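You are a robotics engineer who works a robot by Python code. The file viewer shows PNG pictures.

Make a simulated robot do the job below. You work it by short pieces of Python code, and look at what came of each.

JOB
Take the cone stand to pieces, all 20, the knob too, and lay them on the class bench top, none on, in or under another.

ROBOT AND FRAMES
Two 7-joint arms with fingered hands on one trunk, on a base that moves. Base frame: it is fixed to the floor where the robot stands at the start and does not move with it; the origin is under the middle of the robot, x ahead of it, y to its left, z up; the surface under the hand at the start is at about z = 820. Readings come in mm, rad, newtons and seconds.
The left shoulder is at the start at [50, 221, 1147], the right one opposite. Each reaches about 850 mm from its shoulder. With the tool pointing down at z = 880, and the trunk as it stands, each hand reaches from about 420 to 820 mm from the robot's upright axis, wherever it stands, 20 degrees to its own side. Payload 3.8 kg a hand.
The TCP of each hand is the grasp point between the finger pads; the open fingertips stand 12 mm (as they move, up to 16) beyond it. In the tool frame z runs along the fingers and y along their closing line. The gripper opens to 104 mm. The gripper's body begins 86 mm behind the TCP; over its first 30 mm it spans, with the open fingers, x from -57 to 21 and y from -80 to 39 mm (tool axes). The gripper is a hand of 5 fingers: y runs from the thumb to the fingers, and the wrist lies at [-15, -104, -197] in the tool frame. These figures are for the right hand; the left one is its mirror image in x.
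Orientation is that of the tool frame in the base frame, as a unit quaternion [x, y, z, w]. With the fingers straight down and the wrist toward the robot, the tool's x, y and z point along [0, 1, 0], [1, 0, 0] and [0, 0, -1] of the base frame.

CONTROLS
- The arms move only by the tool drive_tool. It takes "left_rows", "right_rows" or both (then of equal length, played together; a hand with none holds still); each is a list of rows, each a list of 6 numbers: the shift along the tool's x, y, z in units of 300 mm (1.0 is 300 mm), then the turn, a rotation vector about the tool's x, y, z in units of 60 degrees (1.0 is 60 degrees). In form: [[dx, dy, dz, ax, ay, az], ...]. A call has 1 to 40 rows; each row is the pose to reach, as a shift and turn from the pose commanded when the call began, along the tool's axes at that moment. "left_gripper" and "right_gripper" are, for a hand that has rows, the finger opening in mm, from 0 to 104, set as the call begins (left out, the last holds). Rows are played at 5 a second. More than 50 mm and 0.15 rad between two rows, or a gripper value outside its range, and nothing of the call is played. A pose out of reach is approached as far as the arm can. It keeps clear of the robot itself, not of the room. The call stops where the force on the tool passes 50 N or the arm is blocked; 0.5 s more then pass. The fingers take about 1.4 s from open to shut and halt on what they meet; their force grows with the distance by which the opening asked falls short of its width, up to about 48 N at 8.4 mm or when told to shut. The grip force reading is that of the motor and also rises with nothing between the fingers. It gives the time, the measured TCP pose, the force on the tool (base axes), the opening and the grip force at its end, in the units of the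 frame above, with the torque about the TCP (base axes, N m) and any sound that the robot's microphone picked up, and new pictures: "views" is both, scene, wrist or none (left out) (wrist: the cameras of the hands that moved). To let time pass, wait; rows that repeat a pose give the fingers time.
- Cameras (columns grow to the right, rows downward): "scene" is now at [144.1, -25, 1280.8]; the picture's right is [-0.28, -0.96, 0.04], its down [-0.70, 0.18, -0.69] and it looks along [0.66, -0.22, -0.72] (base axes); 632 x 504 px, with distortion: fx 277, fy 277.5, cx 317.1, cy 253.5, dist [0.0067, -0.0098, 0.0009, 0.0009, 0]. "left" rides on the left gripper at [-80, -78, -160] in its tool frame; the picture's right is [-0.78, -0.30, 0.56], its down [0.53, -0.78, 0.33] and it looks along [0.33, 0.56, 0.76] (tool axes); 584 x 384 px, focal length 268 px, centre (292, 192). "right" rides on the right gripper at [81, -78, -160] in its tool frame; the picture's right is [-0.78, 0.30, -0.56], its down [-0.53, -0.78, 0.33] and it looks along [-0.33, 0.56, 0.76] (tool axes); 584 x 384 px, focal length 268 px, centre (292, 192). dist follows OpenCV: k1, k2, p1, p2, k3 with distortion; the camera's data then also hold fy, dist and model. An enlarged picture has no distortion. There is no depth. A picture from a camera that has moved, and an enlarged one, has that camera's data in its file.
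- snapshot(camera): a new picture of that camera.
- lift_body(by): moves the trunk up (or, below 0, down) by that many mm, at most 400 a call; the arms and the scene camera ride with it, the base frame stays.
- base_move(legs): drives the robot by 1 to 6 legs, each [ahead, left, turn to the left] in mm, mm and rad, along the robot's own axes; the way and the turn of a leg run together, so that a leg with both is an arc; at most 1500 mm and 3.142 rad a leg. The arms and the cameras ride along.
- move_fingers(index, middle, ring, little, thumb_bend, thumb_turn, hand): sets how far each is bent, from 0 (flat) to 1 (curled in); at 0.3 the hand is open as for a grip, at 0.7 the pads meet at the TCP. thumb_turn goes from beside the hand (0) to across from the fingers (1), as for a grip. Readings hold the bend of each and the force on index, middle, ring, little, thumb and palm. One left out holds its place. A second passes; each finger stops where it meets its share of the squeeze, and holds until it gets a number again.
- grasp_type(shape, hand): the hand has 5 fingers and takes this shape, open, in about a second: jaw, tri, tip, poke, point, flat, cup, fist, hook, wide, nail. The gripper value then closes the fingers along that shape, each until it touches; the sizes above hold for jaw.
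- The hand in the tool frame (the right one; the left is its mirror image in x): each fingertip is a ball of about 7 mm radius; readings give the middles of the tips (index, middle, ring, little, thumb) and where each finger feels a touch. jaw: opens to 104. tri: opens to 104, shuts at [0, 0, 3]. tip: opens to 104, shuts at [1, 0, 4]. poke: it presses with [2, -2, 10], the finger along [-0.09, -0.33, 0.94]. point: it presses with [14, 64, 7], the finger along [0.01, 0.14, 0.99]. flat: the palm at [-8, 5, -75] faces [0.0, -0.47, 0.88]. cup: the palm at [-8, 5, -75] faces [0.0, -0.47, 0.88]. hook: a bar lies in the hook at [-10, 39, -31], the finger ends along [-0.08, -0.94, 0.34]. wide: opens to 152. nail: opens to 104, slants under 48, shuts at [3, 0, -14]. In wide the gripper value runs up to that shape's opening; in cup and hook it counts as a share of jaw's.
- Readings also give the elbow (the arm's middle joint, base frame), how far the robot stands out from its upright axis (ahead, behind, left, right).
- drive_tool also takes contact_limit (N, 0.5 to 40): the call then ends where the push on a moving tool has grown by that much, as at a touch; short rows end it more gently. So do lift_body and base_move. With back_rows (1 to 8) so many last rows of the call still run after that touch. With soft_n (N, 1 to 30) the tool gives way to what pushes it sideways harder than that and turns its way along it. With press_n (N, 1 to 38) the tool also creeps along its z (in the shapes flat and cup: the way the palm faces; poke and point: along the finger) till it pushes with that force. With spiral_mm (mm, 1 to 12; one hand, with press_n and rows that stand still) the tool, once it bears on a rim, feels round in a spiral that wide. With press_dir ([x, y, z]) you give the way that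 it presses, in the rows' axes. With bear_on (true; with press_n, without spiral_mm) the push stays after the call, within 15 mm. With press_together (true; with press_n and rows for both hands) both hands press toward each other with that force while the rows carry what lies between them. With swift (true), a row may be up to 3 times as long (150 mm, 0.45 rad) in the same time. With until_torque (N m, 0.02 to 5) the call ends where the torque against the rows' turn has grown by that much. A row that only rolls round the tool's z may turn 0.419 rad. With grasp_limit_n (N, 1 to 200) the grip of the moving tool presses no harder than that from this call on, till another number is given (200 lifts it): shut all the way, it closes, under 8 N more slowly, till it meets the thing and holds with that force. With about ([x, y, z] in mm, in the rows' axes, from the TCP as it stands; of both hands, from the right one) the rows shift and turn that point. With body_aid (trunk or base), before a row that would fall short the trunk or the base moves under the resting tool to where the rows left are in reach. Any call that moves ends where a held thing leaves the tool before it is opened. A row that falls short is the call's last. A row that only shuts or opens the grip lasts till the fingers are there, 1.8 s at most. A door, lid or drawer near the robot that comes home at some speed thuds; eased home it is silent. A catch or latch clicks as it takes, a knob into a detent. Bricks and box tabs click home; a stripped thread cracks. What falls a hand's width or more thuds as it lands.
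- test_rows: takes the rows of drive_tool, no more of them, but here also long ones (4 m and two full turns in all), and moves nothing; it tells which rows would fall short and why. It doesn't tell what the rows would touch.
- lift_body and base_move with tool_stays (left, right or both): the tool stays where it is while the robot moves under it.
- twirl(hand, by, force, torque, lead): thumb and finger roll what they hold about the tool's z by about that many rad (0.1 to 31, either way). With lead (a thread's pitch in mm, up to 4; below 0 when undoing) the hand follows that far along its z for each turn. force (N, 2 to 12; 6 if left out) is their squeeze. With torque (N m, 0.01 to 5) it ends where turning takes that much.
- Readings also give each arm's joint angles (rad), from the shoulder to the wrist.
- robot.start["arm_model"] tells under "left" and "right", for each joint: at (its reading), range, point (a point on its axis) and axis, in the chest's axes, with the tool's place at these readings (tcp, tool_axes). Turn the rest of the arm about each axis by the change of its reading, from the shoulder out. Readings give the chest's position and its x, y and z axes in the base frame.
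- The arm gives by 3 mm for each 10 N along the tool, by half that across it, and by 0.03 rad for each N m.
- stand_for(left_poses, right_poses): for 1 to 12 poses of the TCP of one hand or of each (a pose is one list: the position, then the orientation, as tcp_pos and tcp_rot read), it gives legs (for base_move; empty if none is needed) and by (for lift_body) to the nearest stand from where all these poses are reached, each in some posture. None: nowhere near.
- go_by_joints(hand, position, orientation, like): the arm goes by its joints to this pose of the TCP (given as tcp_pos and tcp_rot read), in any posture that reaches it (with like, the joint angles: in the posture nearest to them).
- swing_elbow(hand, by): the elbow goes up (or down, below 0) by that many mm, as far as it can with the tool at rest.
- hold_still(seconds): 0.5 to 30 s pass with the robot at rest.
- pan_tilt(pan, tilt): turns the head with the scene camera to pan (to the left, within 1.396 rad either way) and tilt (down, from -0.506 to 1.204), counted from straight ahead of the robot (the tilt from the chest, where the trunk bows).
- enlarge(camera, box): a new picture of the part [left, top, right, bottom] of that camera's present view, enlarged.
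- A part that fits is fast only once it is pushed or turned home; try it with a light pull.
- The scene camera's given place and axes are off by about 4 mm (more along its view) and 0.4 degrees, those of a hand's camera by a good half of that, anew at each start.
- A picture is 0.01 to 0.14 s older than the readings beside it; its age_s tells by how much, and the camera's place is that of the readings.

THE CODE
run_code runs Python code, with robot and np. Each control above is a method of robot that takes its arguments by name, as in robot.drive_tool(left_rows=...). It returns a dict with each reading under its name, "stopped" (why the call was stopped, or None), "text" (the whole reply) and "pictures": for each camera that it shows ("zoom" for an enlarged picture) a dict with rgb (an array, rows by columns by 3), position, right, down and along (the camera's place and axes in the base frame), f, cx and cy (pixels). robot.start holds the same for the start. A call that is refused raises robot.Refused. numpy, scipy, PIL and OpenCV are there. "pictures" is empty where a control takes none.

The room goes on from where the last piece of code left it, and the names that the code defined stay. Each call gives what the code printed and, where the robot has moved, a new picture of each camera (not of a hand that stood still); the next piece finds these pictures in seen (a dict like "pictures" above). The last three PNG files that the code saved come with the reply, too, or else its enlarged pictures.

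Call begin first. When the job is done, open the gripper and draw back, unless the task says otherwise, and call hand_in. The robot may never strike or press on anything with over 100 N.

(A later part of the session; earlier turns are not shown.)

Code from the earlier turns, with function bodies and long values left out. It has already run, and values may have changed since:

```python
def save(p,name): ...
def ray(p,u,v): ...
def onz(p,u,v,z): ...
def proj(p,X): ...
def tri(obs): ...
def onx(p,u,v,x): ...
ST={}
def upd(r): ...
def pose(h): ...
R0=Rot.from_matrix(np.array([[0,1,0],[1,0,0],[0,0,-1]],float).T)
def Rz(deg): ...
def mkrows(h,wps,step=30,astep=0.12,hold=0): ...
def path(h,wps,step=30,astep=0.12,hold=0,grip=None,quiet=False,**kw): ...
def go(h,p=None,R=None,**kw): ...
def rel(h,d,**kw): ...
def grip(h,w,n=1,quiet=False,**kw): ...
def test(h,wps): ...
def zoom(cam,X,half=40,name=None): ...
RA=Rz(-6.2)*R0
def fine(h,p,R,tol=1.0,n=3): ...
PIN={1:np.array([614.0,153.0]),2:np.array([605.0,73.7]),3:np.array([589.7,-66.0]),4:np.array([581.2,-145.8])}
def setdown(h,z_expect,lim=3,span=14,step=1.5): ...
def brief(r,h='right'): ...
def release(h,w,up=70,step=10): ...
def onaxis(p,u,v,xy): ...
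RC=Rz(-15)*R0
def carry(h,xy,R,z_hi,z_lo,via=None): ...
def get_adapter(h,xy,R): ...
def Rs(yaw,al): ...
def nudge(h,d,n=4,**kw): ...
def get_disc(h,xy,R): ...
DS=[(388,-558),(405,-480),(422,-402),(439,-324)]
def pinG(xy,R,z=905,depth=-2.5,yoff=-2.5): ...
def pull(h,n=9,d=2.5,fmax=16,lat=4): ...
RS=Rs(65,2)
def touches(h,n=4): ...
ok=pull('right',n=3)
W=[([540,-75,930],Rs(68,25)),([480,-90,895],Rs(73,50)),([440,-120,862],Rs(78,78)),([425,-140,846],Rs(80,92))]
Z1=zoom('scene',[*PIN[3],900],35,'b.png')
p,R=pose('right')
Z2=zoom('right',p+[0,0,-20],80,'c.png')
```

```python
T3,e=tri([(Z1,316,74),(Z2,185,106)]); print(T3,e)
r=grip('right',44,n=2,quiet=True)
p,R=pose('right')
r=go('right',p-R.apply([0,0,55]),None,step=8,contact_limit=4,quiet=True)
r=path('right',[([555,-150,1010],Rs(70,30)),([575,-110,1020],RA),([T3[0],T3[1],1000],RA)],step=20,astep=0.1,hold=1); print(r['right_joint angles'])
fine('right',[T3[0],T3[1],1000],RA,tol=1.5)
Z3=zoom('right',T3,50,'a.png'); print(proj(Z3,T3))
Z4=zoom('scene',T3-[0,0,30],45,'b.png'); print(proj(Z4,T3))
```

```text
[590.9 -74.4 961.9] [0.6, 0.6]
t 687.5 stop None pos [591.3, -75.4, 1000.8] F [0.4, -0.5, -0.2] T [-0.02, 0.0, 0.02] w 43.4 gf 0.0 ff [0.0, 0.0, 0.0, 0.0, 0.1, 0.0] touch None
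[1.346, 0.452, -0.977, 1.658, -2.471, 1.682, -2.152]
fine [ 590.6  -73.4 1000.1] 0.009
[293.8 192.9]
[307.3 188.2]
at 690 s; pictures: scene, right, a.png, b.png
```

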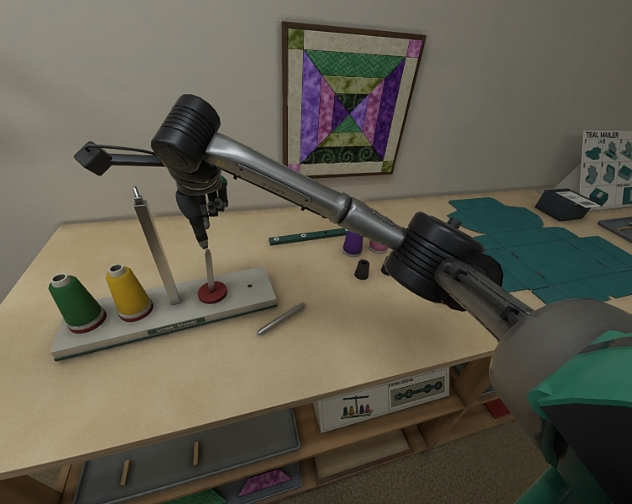

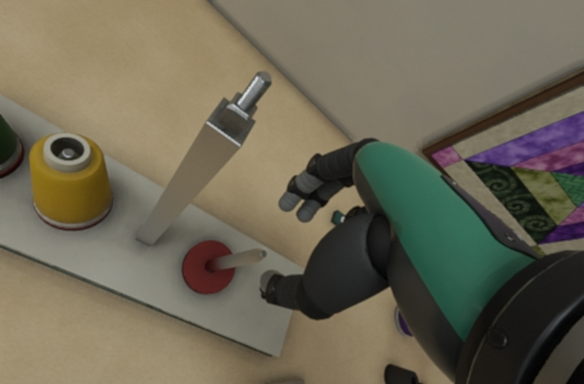

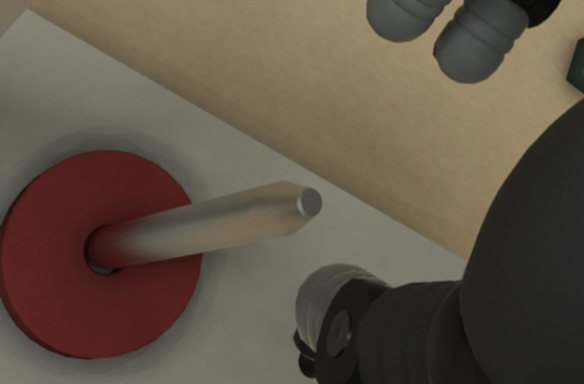

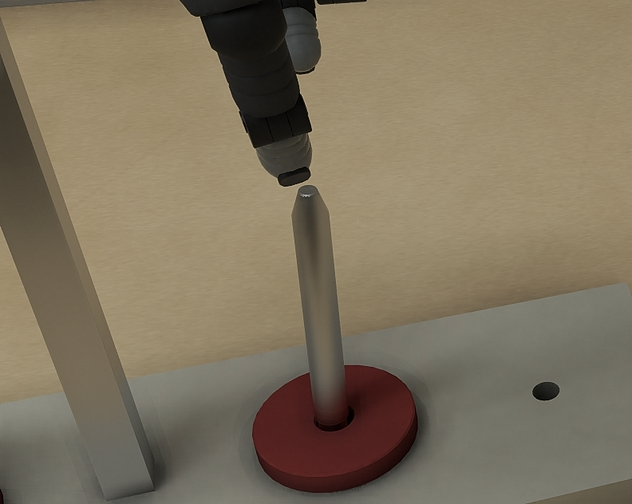

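```python
T3b,e=tri([(Z3,309,202),(Z4,307,190),(Z1,316,74),(Z2,185,106)]); print(T3b,e)
B3=np.array([*PIN[3],847.]); ax=(T3b-B3)/np.linalg.norm(T3b-B3); print(ax)
C=T3b-ax*33
G=C+[1.5,0,3.5]
r=go('right',[G[0],G[1]-1,G[2]],RA,step=8,hold=1,contact_limit=3,grip=34)
fine('right',G,RA,tol=1.2)
r=grip('right',0,n=5,grasp_limit_n=9); print(r['right_fingertips'])
touches('right',3)
zoom('scene',C,35,'a.png'); zoom('right',C,60,'b.png')
```

```text
[589.3 -75.4 963.1] [2.3, 1.4, 1.4, 0.6]
[-0.  -0.1  1. ]
t 692.7 stop None pos [590.5, -74.4, 934.6] F [-1.5, 0.3, 0.3] T [-0.01, -0.02, 0.0] w 33.8 gf 0.0 ff [0.0, 0.0, 0.0, 0.0, 0.0, 0.0] touch None
fine [590.8 -72.6 933.2] 0.007
t 695.8 stop None pos [590.8, -72.6, 933.3] F [0.18, -0.05, 0.15] T [0.02, -0.03, 0.0] w 3.4 gf 6.4 ff [2.4, 4.8, 0.0, 0.1, 6.4, 0.0] touch [[3.5, 3.5, 4.3], [-4.5, 3.8, 3.7], None, None, [1.0, -6.0, 3.7]]
[[9.1, 7.3, 4.6], [-8.4, 6.7, 4.2], [-25.3, -7.3, -62.3], [-35.9, -6.5, -67.8], [0.5, -11.8, 2.6]]
touch [[4.2, 3.8, 4.0], [-5.0, 3.8, 3.8], [0.7, -6.1, 3.5]] dz [ 0.1 -0.4  0.9] F [-0.06, 0.1, 0.05] w 3.6 gf 5.8
at 697 s; pictures: scene, right, a.png, b.png
```

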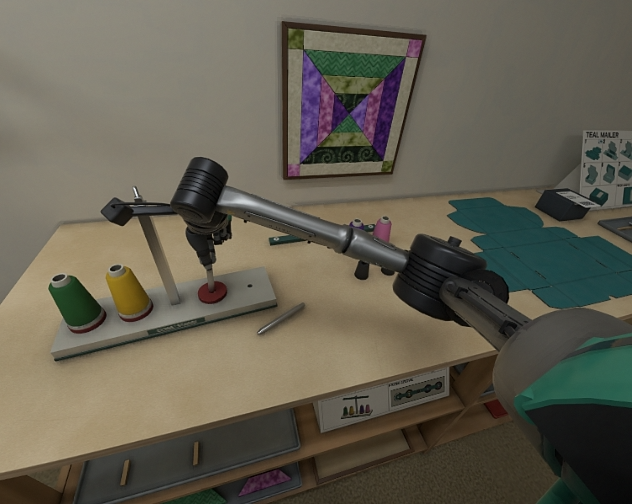

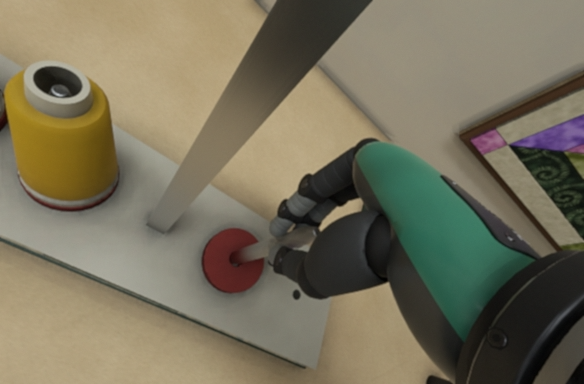

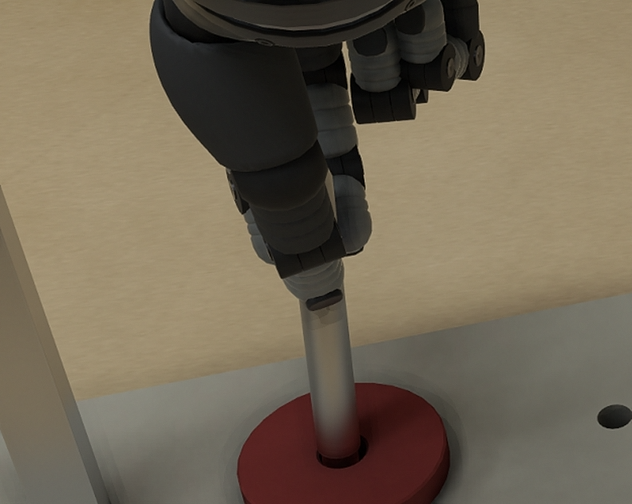

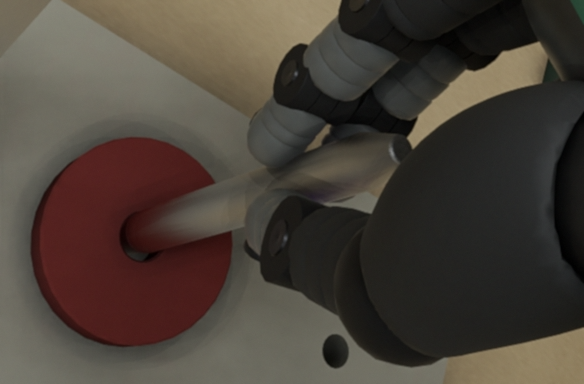

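```python
r=nudge('right',[0,5.5,0],n=3)
for i in range(2): r=nudge('right',[0,0,3],n=3)
r=rel('right',[0,0,34],step=3,hold=2,contact_limit=4)
touches('right',2)
p,R=pose('right')
ZP=zoom('scene',p-[0,0,35],45,'a.png'); ZW=zoom('right',p-[0,0,30],70,'b.png')
```

```text
t 698.0 stop None pos [590.9, -67.4, 933.5] F [0.14, 0.08, -0.17] T [-0.04, -0.02, -0.01] w 3.6 gf 6.9 ff [2.2, 5.5, 0.0, 0.1, 6.0, 0.1] touch [[3.9, 4.1, 3.4], [-5.4, 3.6, 4.0], None, None, [0.5, -6.3, 3.3]]
t 698.9 stop None pos [593.2, -67.1, 936.1] F [0.14, -0.08, -0.2] T [-0.03, 0.01, -0.01] w 2.5 gf 8.7 ff [2.6, 6.5, 0.0, 0.1, 7.7, 0.0] touch [[4.0, 4.1, 4.3], [-6.0, 4.2, 3.4], None, None, [-0.1, -5.8, 3.0]]
t 699.6 stop None pos [592.0, -67.1, 938.5] F [0.33, 0.27, -0.56] T [0.0, 0.0, -0.01] w 2.7 gf 8.7 ff [3.8, 9.2, 0.0, 0.0, 9.1, 0.0] touch [[4.6, 3.2, 3.6], [-4.9, 3.2, 4.8], None, None, [0.2, -5.5, 2.8]]
t 702.6 stop None pos [592.8, -66.5, 972.4] F [-0.08, -0.02, -0.22] T [0.0, -0.01, -0.04] w 3.7 gf 8.9 ff [1.7, 7.3, 0.1, 0.0, 8.2, 0.0] touch [[4.2, 2.3, 2.8], [-5.5, 2.7, 3.9], None, None, [-0.2, -4.1, 2.9]]
touch [[4.2, 3.0, 2.9], [-6.1, 3.6, 4.1], [-0.4, -4.8, 2.6]] dz [-0.2  1.4 -0.3] F [-0.02, -0.15, -0.48] w 3.7 gf 9.3
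at 704 s; pictures: scene, right, a.png, b.png
```

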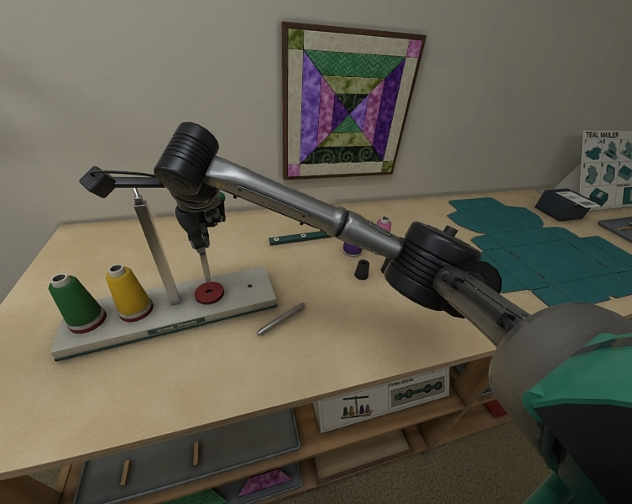

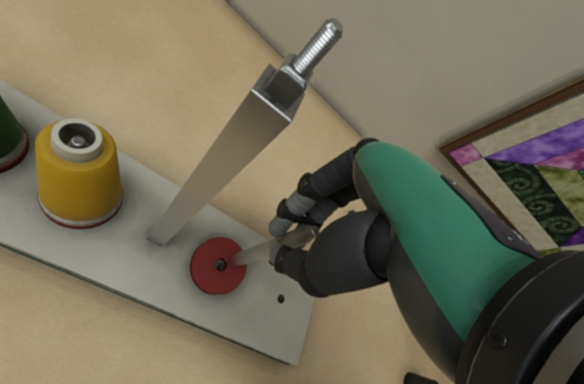

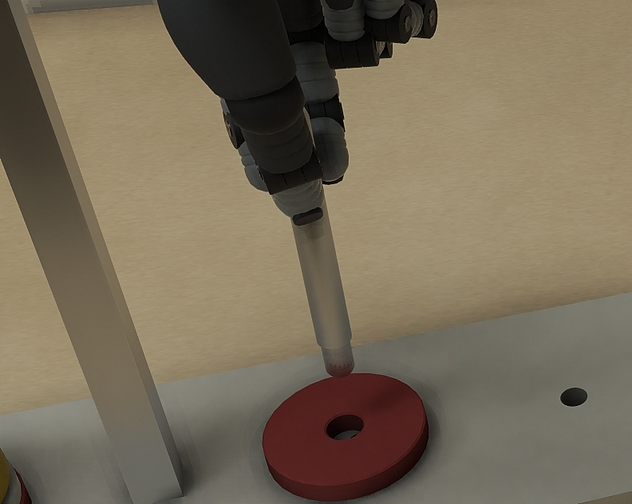

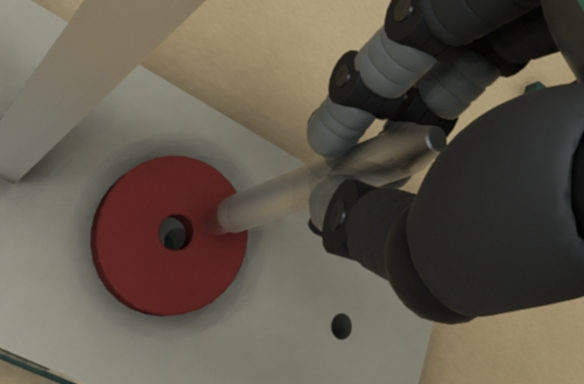

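```python
E,e=tri([(ZP,340,369),(ZW,213,220)]); et=R.inv().apply(E-p); print(E,e,et)
EE=np.array([505,140,820.])
def tiltplan(EE,et,yaw,als):
    out=[]
    for al in als:
        R=Rs(yaw,al); th=np.radians(90-al)
        out.append((EE+[0,0,1+4.5*np.sin(th)]-R.apply(et),R))
    return out
Wt=tiltplan(EE,et,80,[90,80,70,60,50,40,33,27])
W=[([510,-60,968],Rs(80,90)),([505,20,935],None),(Wt[0][0]+[0,0,18],None)]
test('right',W+Wt+[(Wt[-1][0]+[-1,-6,-22],None)])
print([w[0] for w in Wt])
```

```text
[592.2 -64.  884.6] [1.4, 1.4] [ 2.3 -1.3 87.7]
right hand would fall short: row 9, 10 (row 9: joint 5 at its end (1 is at the shoulder); short by 4.0 mm and 0.035 rad; another posture of the arm reaches the last pose; with body_aid the robot looks for a place from which the rows are in reach)
right fingertips at the last pose, as now bent (base frame): [[498.0, 62.0, 849.0], [496.0, 53.0, 832.0], [474.0, -11.0, 850.0], [470.0, -22.0, 842.0], [480.0, 61.0, 841.0]]
[array([505.9, 137.5, 908.7]), array([503.3, 122.6, 907.8]), array([500.7, 108.1, 904.2]), array([498.4,  94.6, 898.1]), array([496.2,  82.5, 889.6]), array([494.4,  72.2, 879.1]), array([493.3,  66.1, 870.6]), array([492.6,  61.8, 862.8])]
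at 704 s; pictures: scene
```

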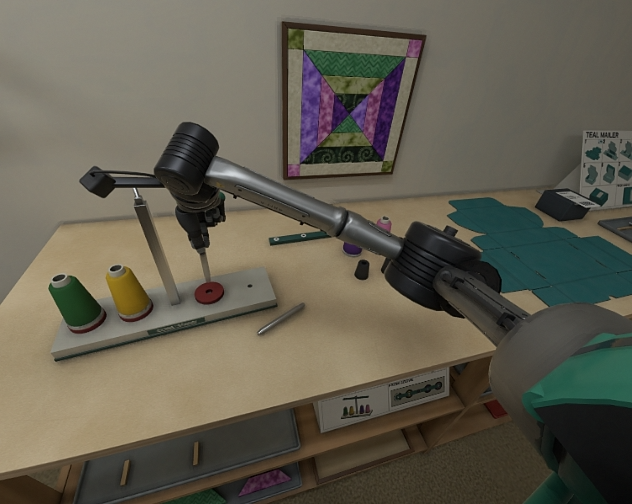

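```python
for EE_,yaw in [((505,140),70),((505,140),90),((505,140),100),((505,100),80),((505,60),80),((505,140),60)]:
    Wt=tiltplan(np.array([*EE_,820.]),et,yaw,[90,80,70,60,50,40,33,27])
    W=[([510,-60,968],Rs(yaw,90)),([505,20,935],None),(Wt[0][0]+[0,0,18],None)]
    print(EE_,yaw, robot.test_rows(right_rows=mkrows('right',W+Wt+[(Wt[-1][0]+[-1,-6,-20],None)],step=200,astep=0.6))['text'].split('\n')[0][:200])
```

```text
(505, 140) 70 right hand would fall short: row 9, 10, 11, 12 (row 9: joint 5 at its end (1 is at the shoulder); short by 5.0 mm and 0.052 rad; another posture of the arm reaches the last pose; with body_aid the rob
(505, 140) 90 every row is in reach
(505, 140) 100 every row is in reach
(505, 100) 80 every row is in reach
(505, 60) 80 every row is in reach
(505, 140) 60 right hand would fall short: row 11, 12 (row 11: joint 3, 5 at its end (1 is at the shoulder); short by 9.0 mm and 0.087 rad; another posture of the arm reaches the last pose; with body_aid the robot
at 704 s; pictures: scene
```

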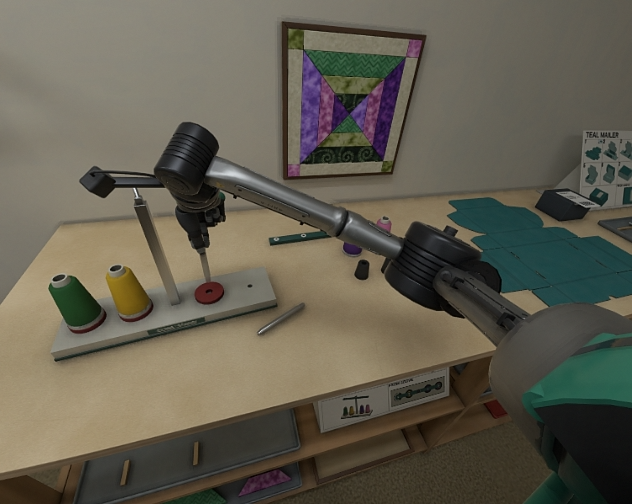

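```python
EE=np.array([475,135,820.]); yaw=90
Wt=tiltplan(EE,et,yaw,[90,80,70,60,50,40,33,27])
W=[([500,-62,968],Rs(yaw,90)),([478,20,935],None),(Wt[0][0]+[0,0,14],None)]
test('right',W+Wt+[(Wt[-1][0]+[0,-6,-20],None)])
r=path('right',W,step=14,hold=1); assert not r['stopped']
r=rel('right',[0,0,-20],step=1.2,contact_limit=1.8)
print(r['right_joint angles'],r['right_elbow'])
r=upd(robot.pan_tilt(pan=0.0,tilt=0.7))
zoom('scene',EE+[0,0,40],50,'a.png')
```

```text
every row is in reach
right fingertips at the last pose, as now bent (base frame): [[481.0, 57.0, 851.0], [481.0, 48.0, 834.0], [471.0, -19.0, 852.0], [469.0, -30.0, 844.0], [464.0, 53.0, 843.0]]
t 708.6 stop None pos [475.7, 133.2, 925.4] F [0.2, 0.4, -0.5] T [0.0, 0.02, 0.0] w 3.2 gf 8.7 ff [1.7, 7.7, 0.0, 0.0, 8.0, 0.1] touch [[4.1, 2.7, 3.2], [-6.1, 3.9, 2.6], None, None, [-0.8, -5.3, 3.2]]
t 712.0 stop contact pos [475.0, 131.7, 910.7] F [-0.2, 0.9, 0.5] T [-0.01, -0.04, 0.02] w 3.5 gf 9.5 ff [2.3, 8.0, 0.1, 0.2, 8.2, 0.0] touch [[4.3, 2.6, 2.7], [-6.3, 4.2, 3.8], None, None, [-1.4, -5.8, 2.9]]
[1.487, 0.061, -1.482, 1.616, -2.428, 1.621, -1.641] [334.3, -208.7, 1087.6]
at 713 s; pictures: scene, right, a.png
```

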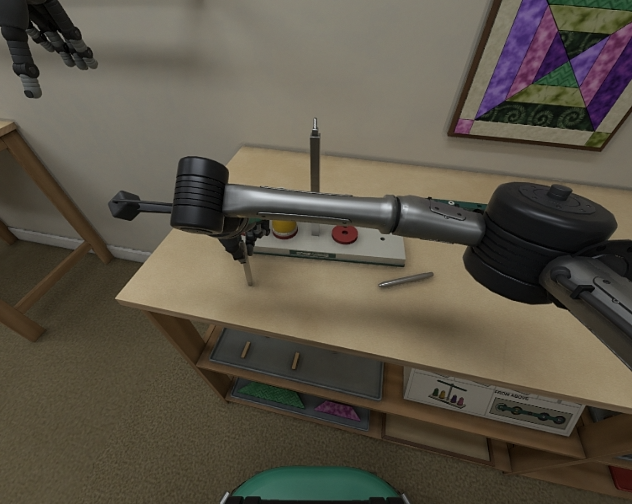

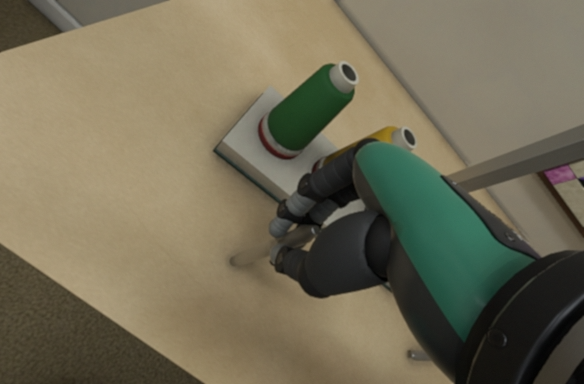

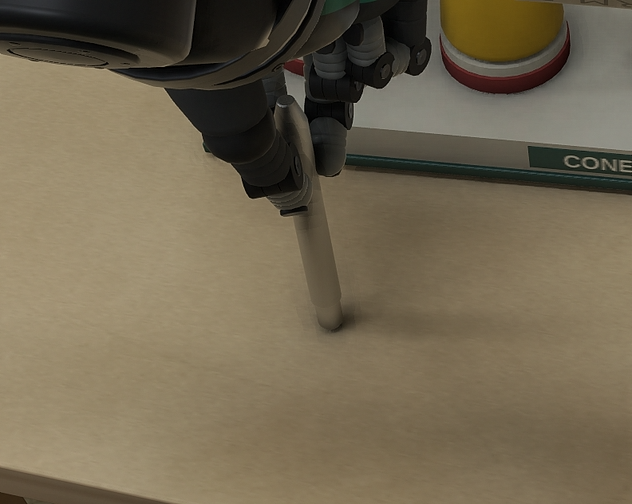

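```python
p,R=pose('right'); et2=np.array([et[0],et[1],p[2]-820.]); EE=p+R.apply(et2); EE[2]=820.5; print(EE,et2)
Wt=tiltplan(EE,et2,yaw,[85,75,65,55,45,36,28])
r=path('right',Wt,step=6,astep=0.05,hold=1)
print(r['right_joint angles'],r['right_elbow'])
p,R=pose('right')
ZP=zoom('scene',p,50,'a.png'); ZW=zoom('right',p+R.apply([0,0,20]),80,'b.png')
```

```text
[473.  133.9 820.5] [ 2.3 -1.3 90.7]
t 718.7 stop None pos [475.3, 53.6, 864.8] F [0.4, -0.7, -0.3] T [0.02, 0.03, 0.0] w 2.7 gf 9.1 ff [3.3, 8.2, 0.0, 0.1, 8.1, 0.1] touch [[3.9, 2.6, 4.3], [-5.3, 4.6, 2.9], None, None, [-1.7, -4.7, 3.1]]
[0.801, 0.775, -1.187, 1.957, -2.772, 0.389, -1.316] [195.3, -407.9, 978.7]
at 719 s; pictures: scene, right, a.png, b.png
```

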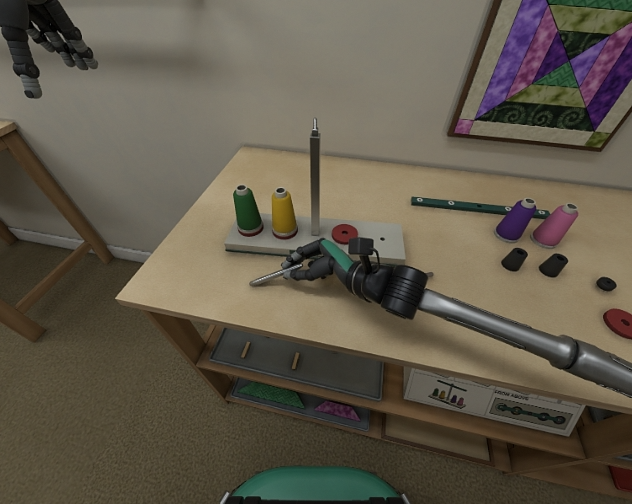

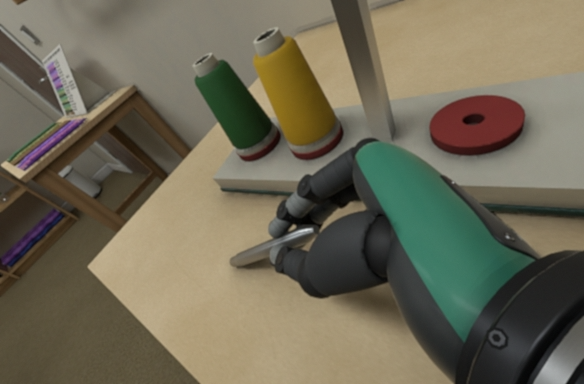

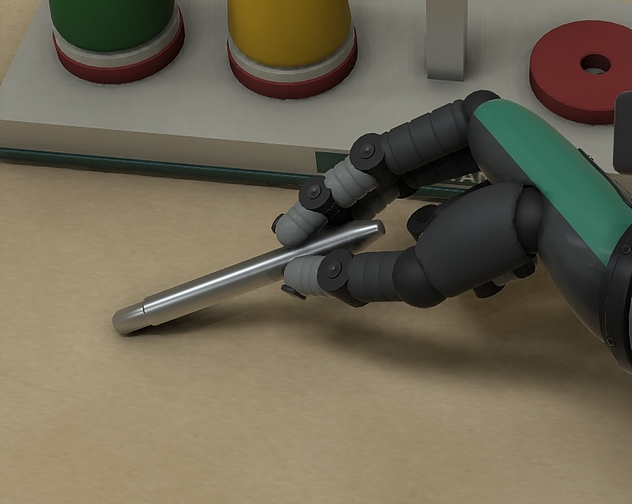

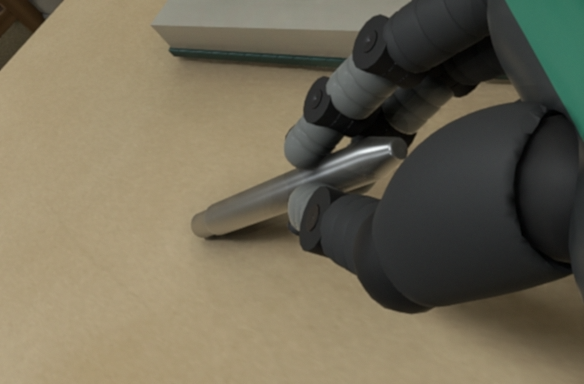

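```python
r=rel('right',[0,-8,-26],step=1.5,contact_limit=3)
p,R=pose('right')
ZP=zoom('scene',p,50,'a.png'); ZW=zoom('right',p+R.apply([0,0,20]),80,'b.png')
```

```text
t 722.8 stop contact pos [475.1, 47.2, 845.1] F [-0.4, 0.8, 1.3] T [0.01, -0.01, 0.01] w 2.7 gf 8.2 ff [7.3, 10.6, 0.0, 1.1, 7.2, 0.0] touch [[5.7, 3.8, 3.9], [-4.2, 4.0, 2.6], None, [-50.4, 9.7, -42.8], [-0.2, -5.8, 3.5]]
at 723 s; pictures: scene, right, a.png, b.png
```

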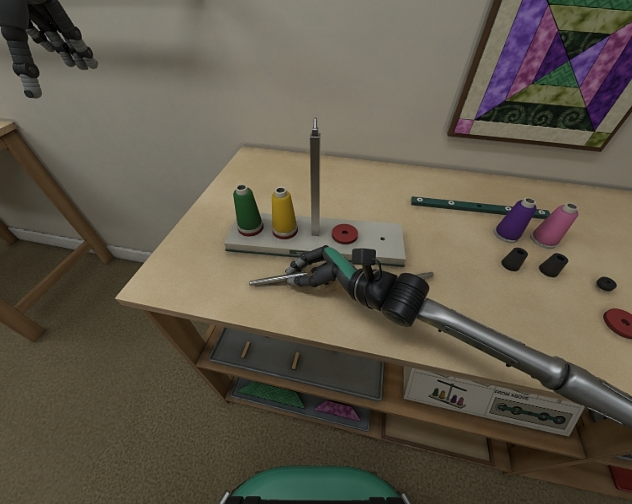

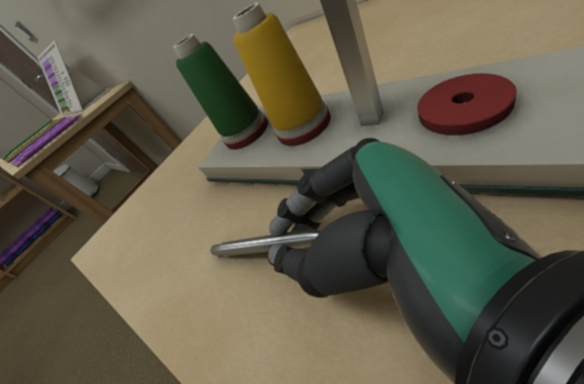

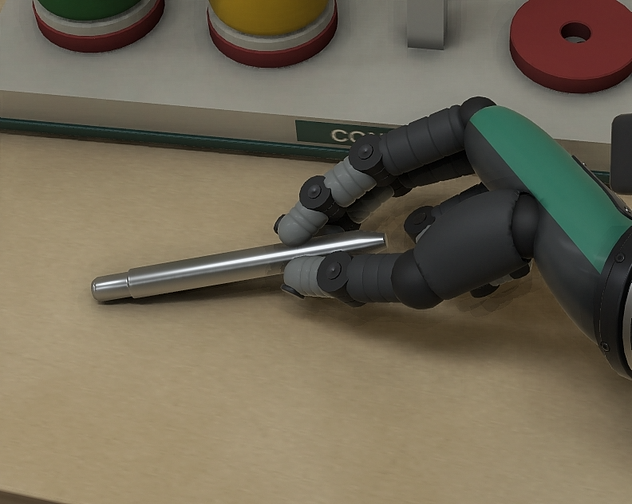

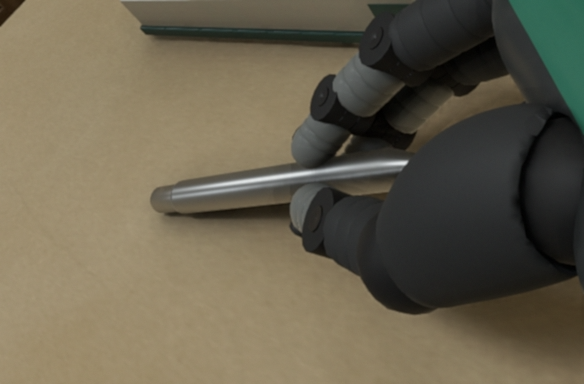

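```python
r=grip('right',0,n=2,grasp_limit_n=3)
for w in [8,12,16,28]:
    r=grip('right',w,n=2)
r=upd(robot.hold_still(seconds=1))
ZP=zoom('scene',p,50,'a.png')
```

```text
t 723.7 stop None pos [475.0, 46.9, 845.1] F [-0.56, 0.16, 2.11] T [-0.08, 0.0, -0.04] w 2.6 gf 3.8 ff [2.5, 4.6, 0.0, 2.4, 3.8, 0.0] touch [[5.2, 3.8, 5.2], [-5.2, 4.4, 2.4], None, [-49.7, 10.9, -42.0], [-0.2, -6.9, 4.3]]
t 724.6 stop None pos [475.1, 46.9, 845.1] F [0.06, 0.2, 1.68] T [-0.05, -0.08, 0.07] w 5.9 gf 0.0 ff [0.0, 0.2, 0.0, 1.3, 0.1, 0.1] touch [None, None, None, [-50.7, 11.8, -41.8], None]
t 725.4 stop None pos [475.1, 46.9, 845.2] F [0.12, -0.2, 0.75] T [-0.09, -0.04, 0.06] w 8.9 gf 0.1 ff [0.0, 0.0, 0.0, 1.1, 0.0, 0.0] touch [None, None, None, [-50.2, 11.9, -41.7], None]
t 726.5 stop None pos [475.7, 47.8, 845.4] F [-1.1, 0.13, 3.06] T [-0.3, -0.05, -0.07] w 14.2 gf 0.1 ff [0.0, 0.0, 0.1, 4.4, 0.0, 0.0] touch [None, None, None, [-52.1, 16.1, -41.4], None]
t 727.7 stop None pos [476.0, 47.6, 845.1] F [0.06, 0.18, 1.34] T [-0.06, 0.03, 0.01] w 27.8 gf 0.0 ff [0.1, 0.0, 0.1, 1.0, 0.0, 0.1] touch [None, None, None, [-51.0, 16.1, -41.3], None]
at 729 s; pictures: scene, right, a.png
```

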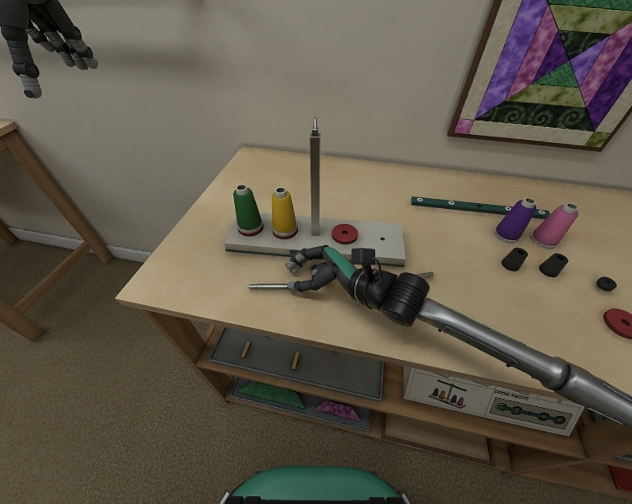

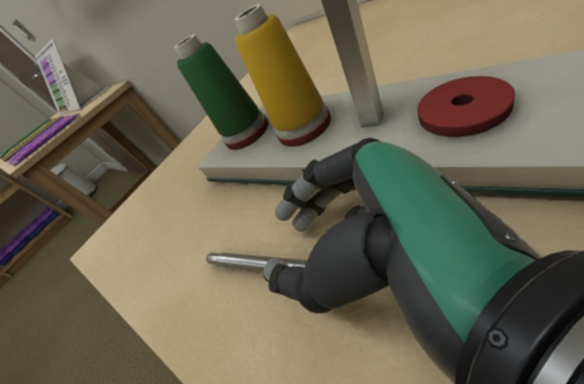

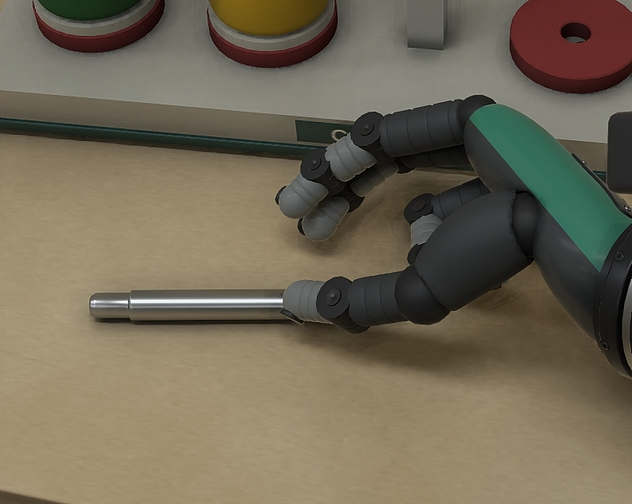

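```python
r=rel('right',[0,0,50],step=8,quiet=True)
r=path('right',[([490,-40,960],Rs(88,60)),([540,-80,960],RA),([589,-66,925],RA)],step=16,astep=0.09,hold=1,grip=76,grasp_limit_n=6); print(r['right_joint angles'])
ZD=zoom('right',[*PIN[3],856],60,'a.png'); print(proj(ZD,[*PIN[3],856]))
```

```text
t 734.7 stop None pos [587.9, -66.0, 926.3] F [0.4, 0.1, -0.3] T [0.0, -0.01, -0.02] w 74.8 gf 0.0 ff [0.0, 0.1, 0.1, 0.0, 0.0, 0.1] touch None
[1.382, 0.52, -1.241, 1.662, -2.433, 1.491, -1.991]
[293.  193.5]
at 735 s; pictures: scene, right, a.png
```

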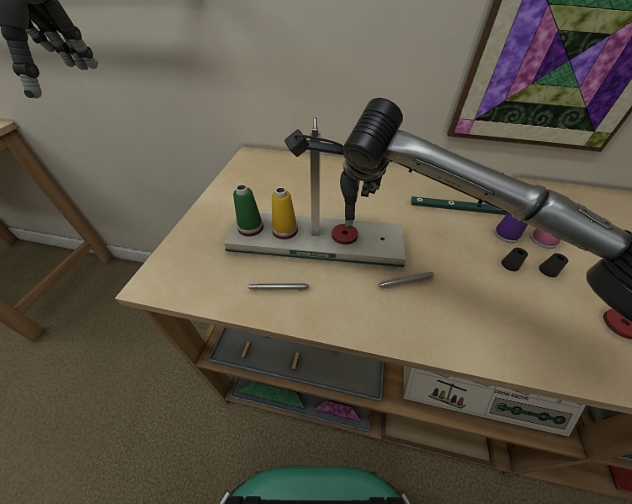

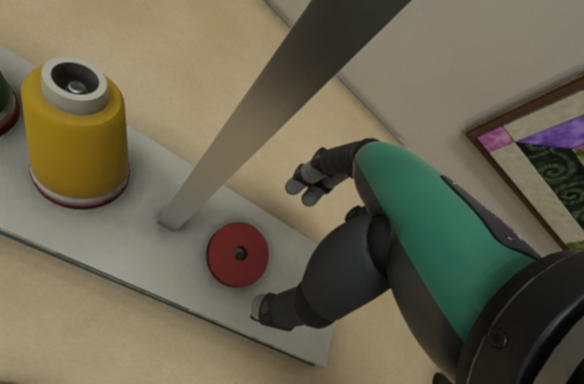

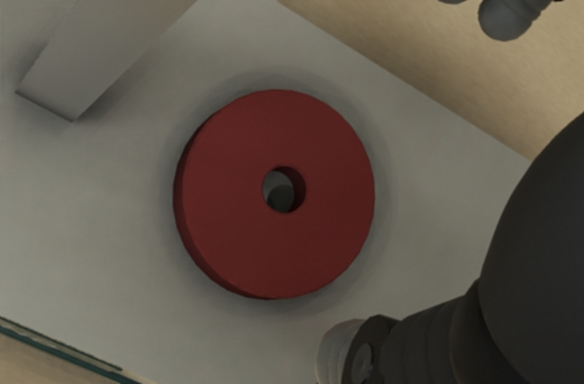

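```python
c=onz(ZD,283.5,189,856); print(c)
r=get_disc('right',c,RA)
assert r['right_width']>45 and r['right_grasp_force']>3
r=rel('right',[0,0,24],step=3,hold=2)
assert r['right_width']>45
r=path('right',[([520,-240,885],RA),([430,-330,880],RC),([*DS[1],875],Rz(-25)*R0),([*DS[1],850],None)],step=18,hold=1)
assert not r['stopped']
r=setdown('right',833,lim=2.5); assert r['stopped']
r=nudge('right',[0,0,0.7],n=1)
release('right',74,up=80)
r=upd(robot.pan_tilt(pan=-0.3,tilt=0.62))
```

```text
[589.5 -62.5 856. ]
fine [589.9 -63.1 866.7] 0.008
t 740.6 stop contact pos [590.8, -63.6, 859.1] F [-0.5, 0.4, 1.1] T [-0.01, -0.07, 0.01] w 75.4 gf 0.0 ff [0.1, 2.0, 0.1, 0.0, 0.0, 0.0] touch [None, [-10.9, 45.1, 12.0], None, None, None]
t 741.2 stop None pos [590.7, -63.5, 859.3] F [-0.3, -0.5, 2.9] T [-0.02, -0.08, -0.01] w 76.3 gf 0.0 ff [0.0, 1.6, 0.0, 0.0, 0.1, 0.0] touch [None, [-10.8, 45.4, 12.9], None, None, None]
t 743.5 stop None pos [590.3, -63.6, 859.1] F [0.1, -0.02, 0.96] T [0.04, -0.01, -0.01] w 51.0 gf 5.8 ff [3.2, 3.1, 0.1, 0.0, 5.5, 0.0] touch [[7.9, 28.1, 5.1], [-8.3, 26.4, 4.0], None, None, [0.7, -29.5, 3.7]]
[[8.9, 33.3, 3.8], [-8.0, 32.0, 3.9], [-24.0, -7.1, -61.7], [-35.2, -7.4, -67.9], [0.0, -34.5, 2.9]]
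t 745.6 stop None pos [590.8, -63.1, 883.5] F [0.24, 0.3, 0.17] T [-0.03, -0.01, 0.01] w 51.4 gf 5.8 ff [3.0, 3.0, 0.0, 0.1, 6.0, 0.0] touch [[8.1, 27.5, 5.0], [-7.6, 27.2, 4.1], None, None, [0.1, -28.9, 3.1]]
t 752.0 stop None pos [406.7, -481.6, 850.7] F [0.0, -0.1, 0.4] T [0.02, 0.01, -0.03] w 50.8 gf 5.9 ff [2.9, 2.8, 0.1, 0.0, 5.6, 0.0] touch [[7.6, 26.9, 4.2], [-7.8, 27.2, 3.7], None, None, [0.5, -29.1, 2.8]]
t 754.9 stop contact pos [406.9, -480.5, 831.9] F [0.2, 0.8, 0.3] T [0.02, 0.03, 0.0] w 50.9 gf 5.7 ff [2.9, 2.7, 0.0, 0.0, 5.7, 0.0] touch [[8.2, 27.4, 3.6], [-8.0, 27.1, 4.2], None, None, [0.2, -28.9, 3.2]]
t 755.2 stop None pos [406.8, -480.6, 832.0] F [-0.5, 0.4, -0.2] T [0.03, 0.0, 0.03] w 50.9 gf 5.9 ff [2.9, 2.8, 0.0, 0.0, 5.7, 0.1] touch [[7.5, 27.3, 4.2], [-8.4, 27.7, 3.0], None, None, [-0.3, -29.5, 3.1]]
at 760 s; pictures: scene, right
```

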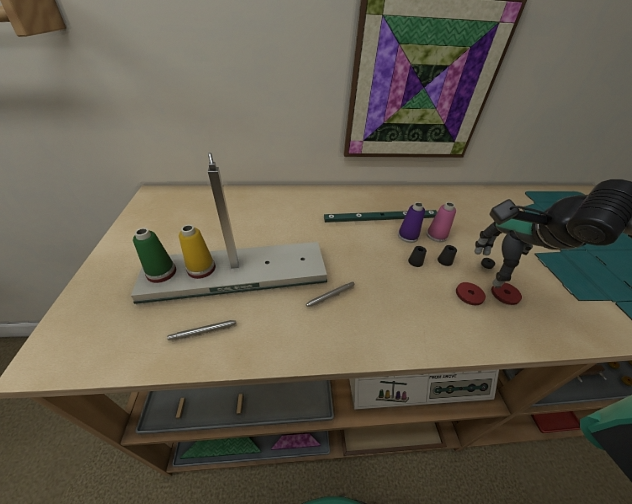

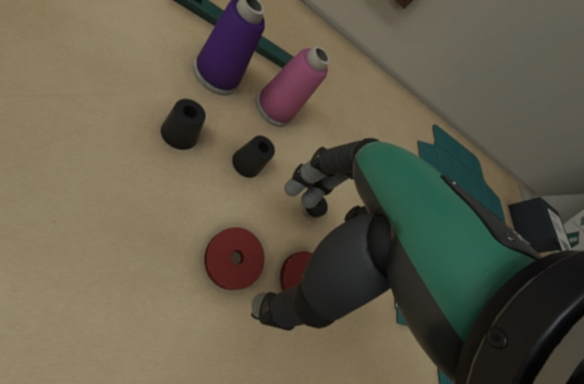

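```python
RM=Rs(83.8,3); MP=np.array([597,3.6,960.])
G=MP-RM.apply([0,-1.5,4.0])
W=[([480,-330,1000],Rs(78,80)),([575,-130,1000],RM),(G-RM.apply([0,0,45]),RM)]
test('right',W+[(G,RM),(G+[0,0,50],RM),([660,-60,1020],Rs(84,20)),([735,-60,930],Rs(84,93)),([735,-60,833],Rs(84,93))])
r=path('right',W,step=22,astep=0.1,hold=1,grip=46); print(r['right_elbow'],r['right_joint angles'])
fine('right',W[-1][0],RM,tol=1.5)
Z=zoom('right',MP,80,'a.png')
for dx in (-8,8):
    for dy in (-8,8): print(dx,dy,[proj(Z,MP+Rz(-6.2).apply([dx,dy,dz])) for dz in (0,60)])
```

```text
every row is in reach
right fingertips at the last pose, as now bent (base frame): [[779.0, -56.0, 827.0], [777.0, -74.0, 828.0], [725.0, -82.0, 889.0], [723.0, -92.0, 896.0], [689.0, -57.0, 829.0]]
t 766.3 stop None pos [591.8, -46.6, 962.3] F [0.1, -0.3, -0.3] T [-0.02, 0.02, -0.02] w 45.2 gf 0.0 ff [0.1, 0.1, 0.1, 0.1, 0.1, 0.1] touch None
[184.6, -396.5, 957.8] [0.653, 0.71, -0.714, 1.663, -1.15, 0.25, -2.737]
fine [593.5 -44.6 961.8] 0.004
-8 -8 [array([296. , 211.5]), array([138. , 121.7])]
-8 8 [array([273.7, 216.5]), array([122.3, 132.4])]
8 -8 [array([312.9, 169.5]), array([163.5,  79. ])]
8 8 [array([290.5, 176.4]), array([147.1,  91.6])]
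at 767 s; pictures: scene, right, a.png
```

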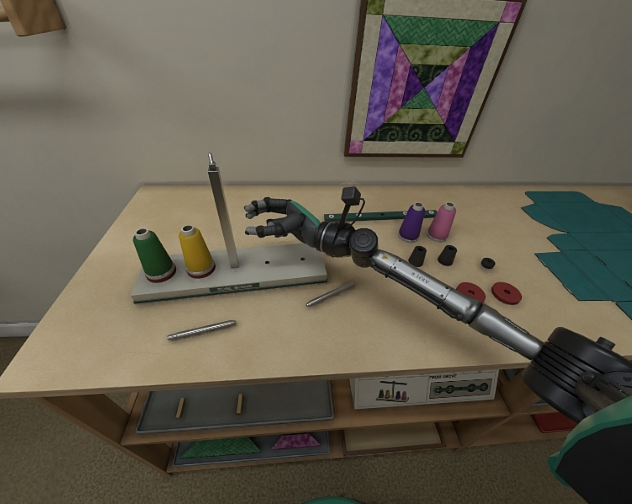

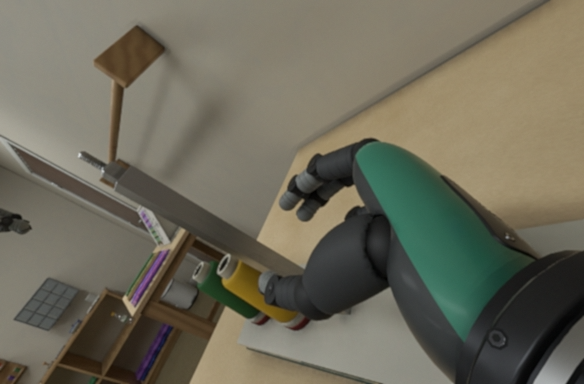

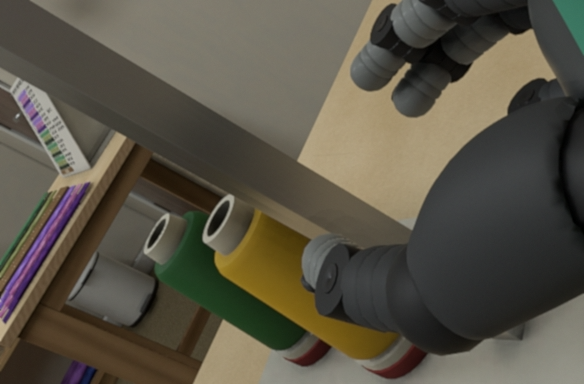

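```python
r=go('right',G,RM,step=6,hold=1,contact_limit=4)
fine('right',G,RM,tol=1.0)
r=grip('right',0,n=5,grasp_limit_n=18)
touches('right',2)
Z0=zoom('scene',[597,3.6,905],65,'a.png')
ZB0=zoom('scene',[530,-150,835],25)
ok=pull('right',n=4,d=2.0,fmax=13); print(ok)
Z1=zoom('scene',[597,3.6,905],65,'b.png')
ZB1=zoom('scene',[530,-150,835],25); save(np.hstack([ZB0['rgb'],ZB1['rgb']]),'c.png')
```

```text
t 769.6 stop None pos [598.1, -0.6, 961.1] F [-0.7, -0.8, -0.4] T [-0.01, 0.01, 0.01] w 45.2 gf 0.1 ff [0.0, 0.0, 0.0, 0.0, 0.1, 0.0] touch None
fine [598.8  -0.5 959.6] 0.007
t 773.1 stop None pos [598.9, -0.5, 960.0] F [-0.95, 0.01, 0.08] T [0.03, 0.02, 0.0] w 8.8 gf 18.3 ff [8.6, 7.5, 0.1, 0.0, 18.6, 0.1] touch [[9.0, 6.4, 3.6], [-9.2, 5.8, 3.5], None, None, [-0.4, -9.7, 2.5]]
touch [[9.0, 5.8, 3.8], [-8.8, 6.2, 3.0], [-0.1, -9.8, 3.1]] dz [-0.4  0.4  0.6] F [-2.81, 0.78, -0.08] w 8.8 gf 17.9
t 775.0 stop None pos [598.9, -0.4, 960.5] F [-2.16, 0.13, -3.25] T [-0.02, 0.04, 0.0] w 8.8 gf 17.9 ff [8.9, 7.8, 0.0, 0.0, 18.7, 0.0] touch [[9.0, 5.6, 4.4], [-8.7, 6.3, 3.3], None, None, [0.6, -10.0, 3.3]]
t 775.9 stop None pos [598.8, -0.3, 961.1] F [-2.17, 0.58, -7.82] T [-0.03, -0.01, 0.06] w 8.8 gf 18.3 ff [8.8, 7.3, 0.0, 0.1, 18.2, 0.0] touch [[7.9, 6.2, 4.0], [-10.4, 5.7, 3.8], None, None, [-1.5, -9.7, 3.5]]
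t 777.1 stop None pos [598.9, 0.5, 965.5] F [-0.82, 0.35, -5.49] T [0.02, -0.01, 0.0] w 8.0 gf 17.5 ff [9.7, 8.1, 0.1, 0.1, 17.6, 0.0] touch [[7.9, 6.0, 4.4], [-9.5, 6.0, 3.0], None, None, [-0.3, -10.2, 3.2]]
    ['heard: pop']
True
at 777 s; pictures: scene, right, a.png, b.png, c.png
```

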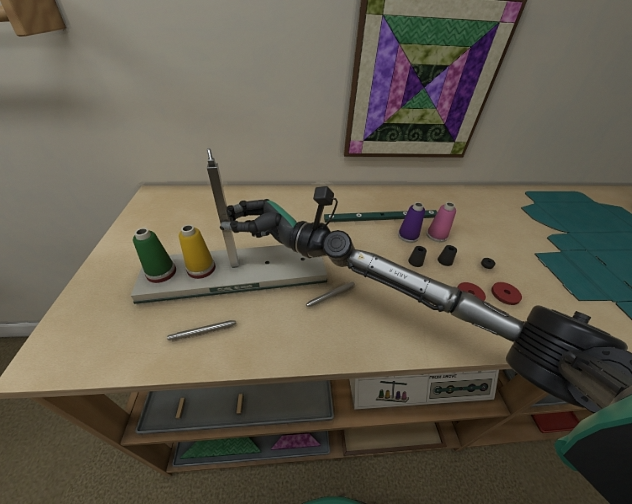

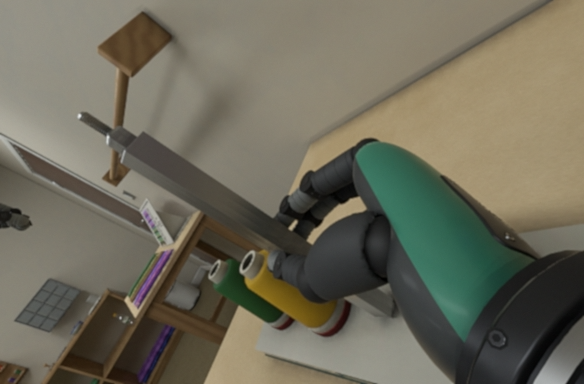

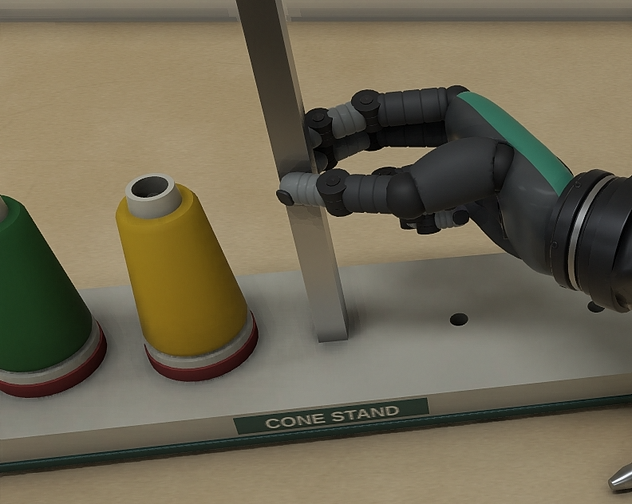

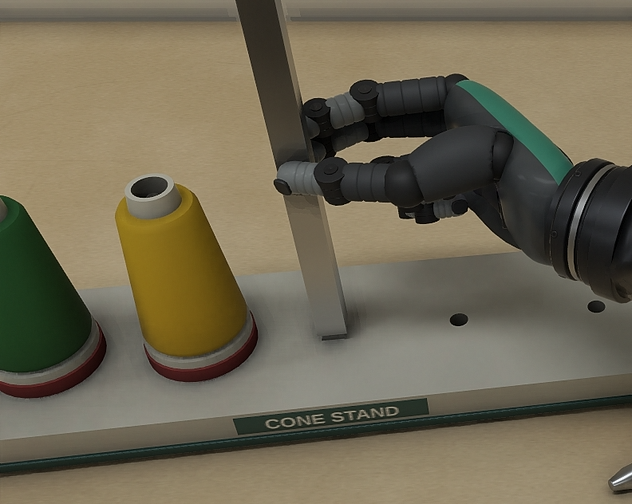

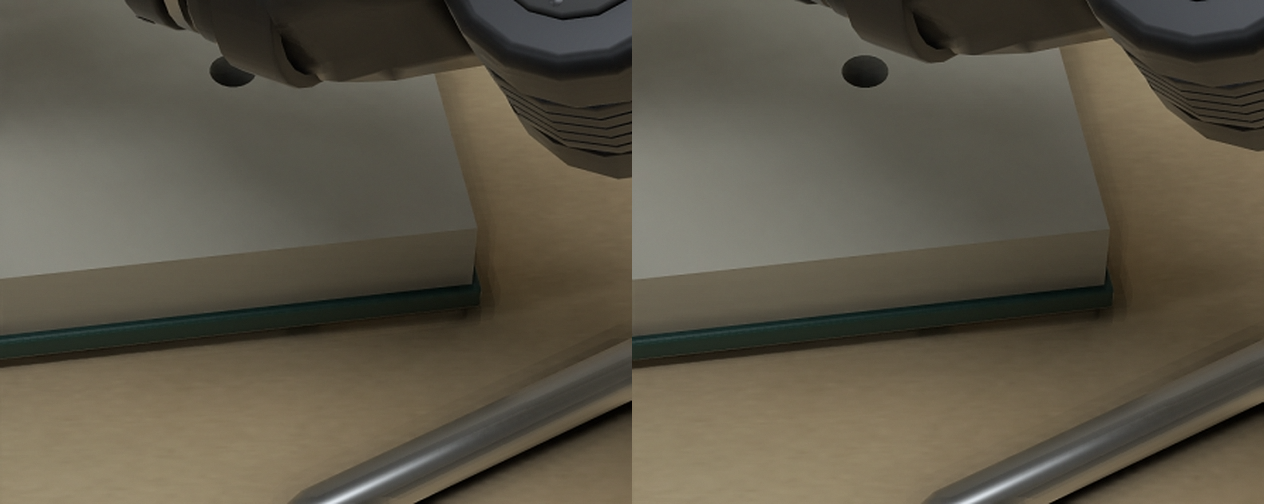

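```python
r=nudge('right',[-0.5,0,3]); r=nudge('right',[0,0,3])
r=rel('right',[0,0,28],step=2.5,hold=3,contact_limit=5)
touches('right',3)
p,R=pose('right'); print(ST['right_wrist_torque'])
Z1=zoom('scene',[597,3.6,985],95,'b.png'); Z2=zoom('scene',[597,3.6,865],30,'a.png')
```

```text
t 777.9 stop None pos [597.5, -0.1, 968.0] F [0.36, -0.51, -1.55] T [0.0, -0.05, -0.01] w 8.0 gf 18.0 ff [9.5, 8.3, 0.0, 0.0, 17.6, 0.0] touch [[8.7, 5.8, 3.6], [-10.0, 6.4, 3.9], None, None, [-1.4, -9.3, 3.3]]
t 778.8 stop None pos [598.8, -0.6, 971.9] F [-0.11, 0.28, -1.54] T [0.01, -0.06, -0.03] w 8.0 gf 18.3 ff [9.6, 8.2, 0.0, 0.0, 17.6, 0.0] touch [[8.3, 5.4, 3.8], [-9.7, 5.6, 4.4], None, None, [-0.9, -9.7, 3.3]]
t 782.0 stop None pos [597.9, -0.3, 999.4] F [0.07, 0.26, -1.51] T [-0.03, 0.0, 0.03] w 8.0 gf 18.5 ff [9.9, 7.8, 0.1, 0.0, 17.6, 0.0] touch [[8.2, 5.8, 3.5], [-10.1, 5.9, 3.7], None, None, [-0.2, -10.1, 2.6]]
touch [[7.9, 6.1, 3.9], [-9.8, 5.7, 3.7], [0.2, -10.1, 3.1]] dz [-0.6 -0.6  0.5] F [-0.03, -0.13, -1.67] w 8.0 gf 17.5
[0.0, 0.01, 0.0]
at 784 s; pictures: scene, right, b.png, a.png
```

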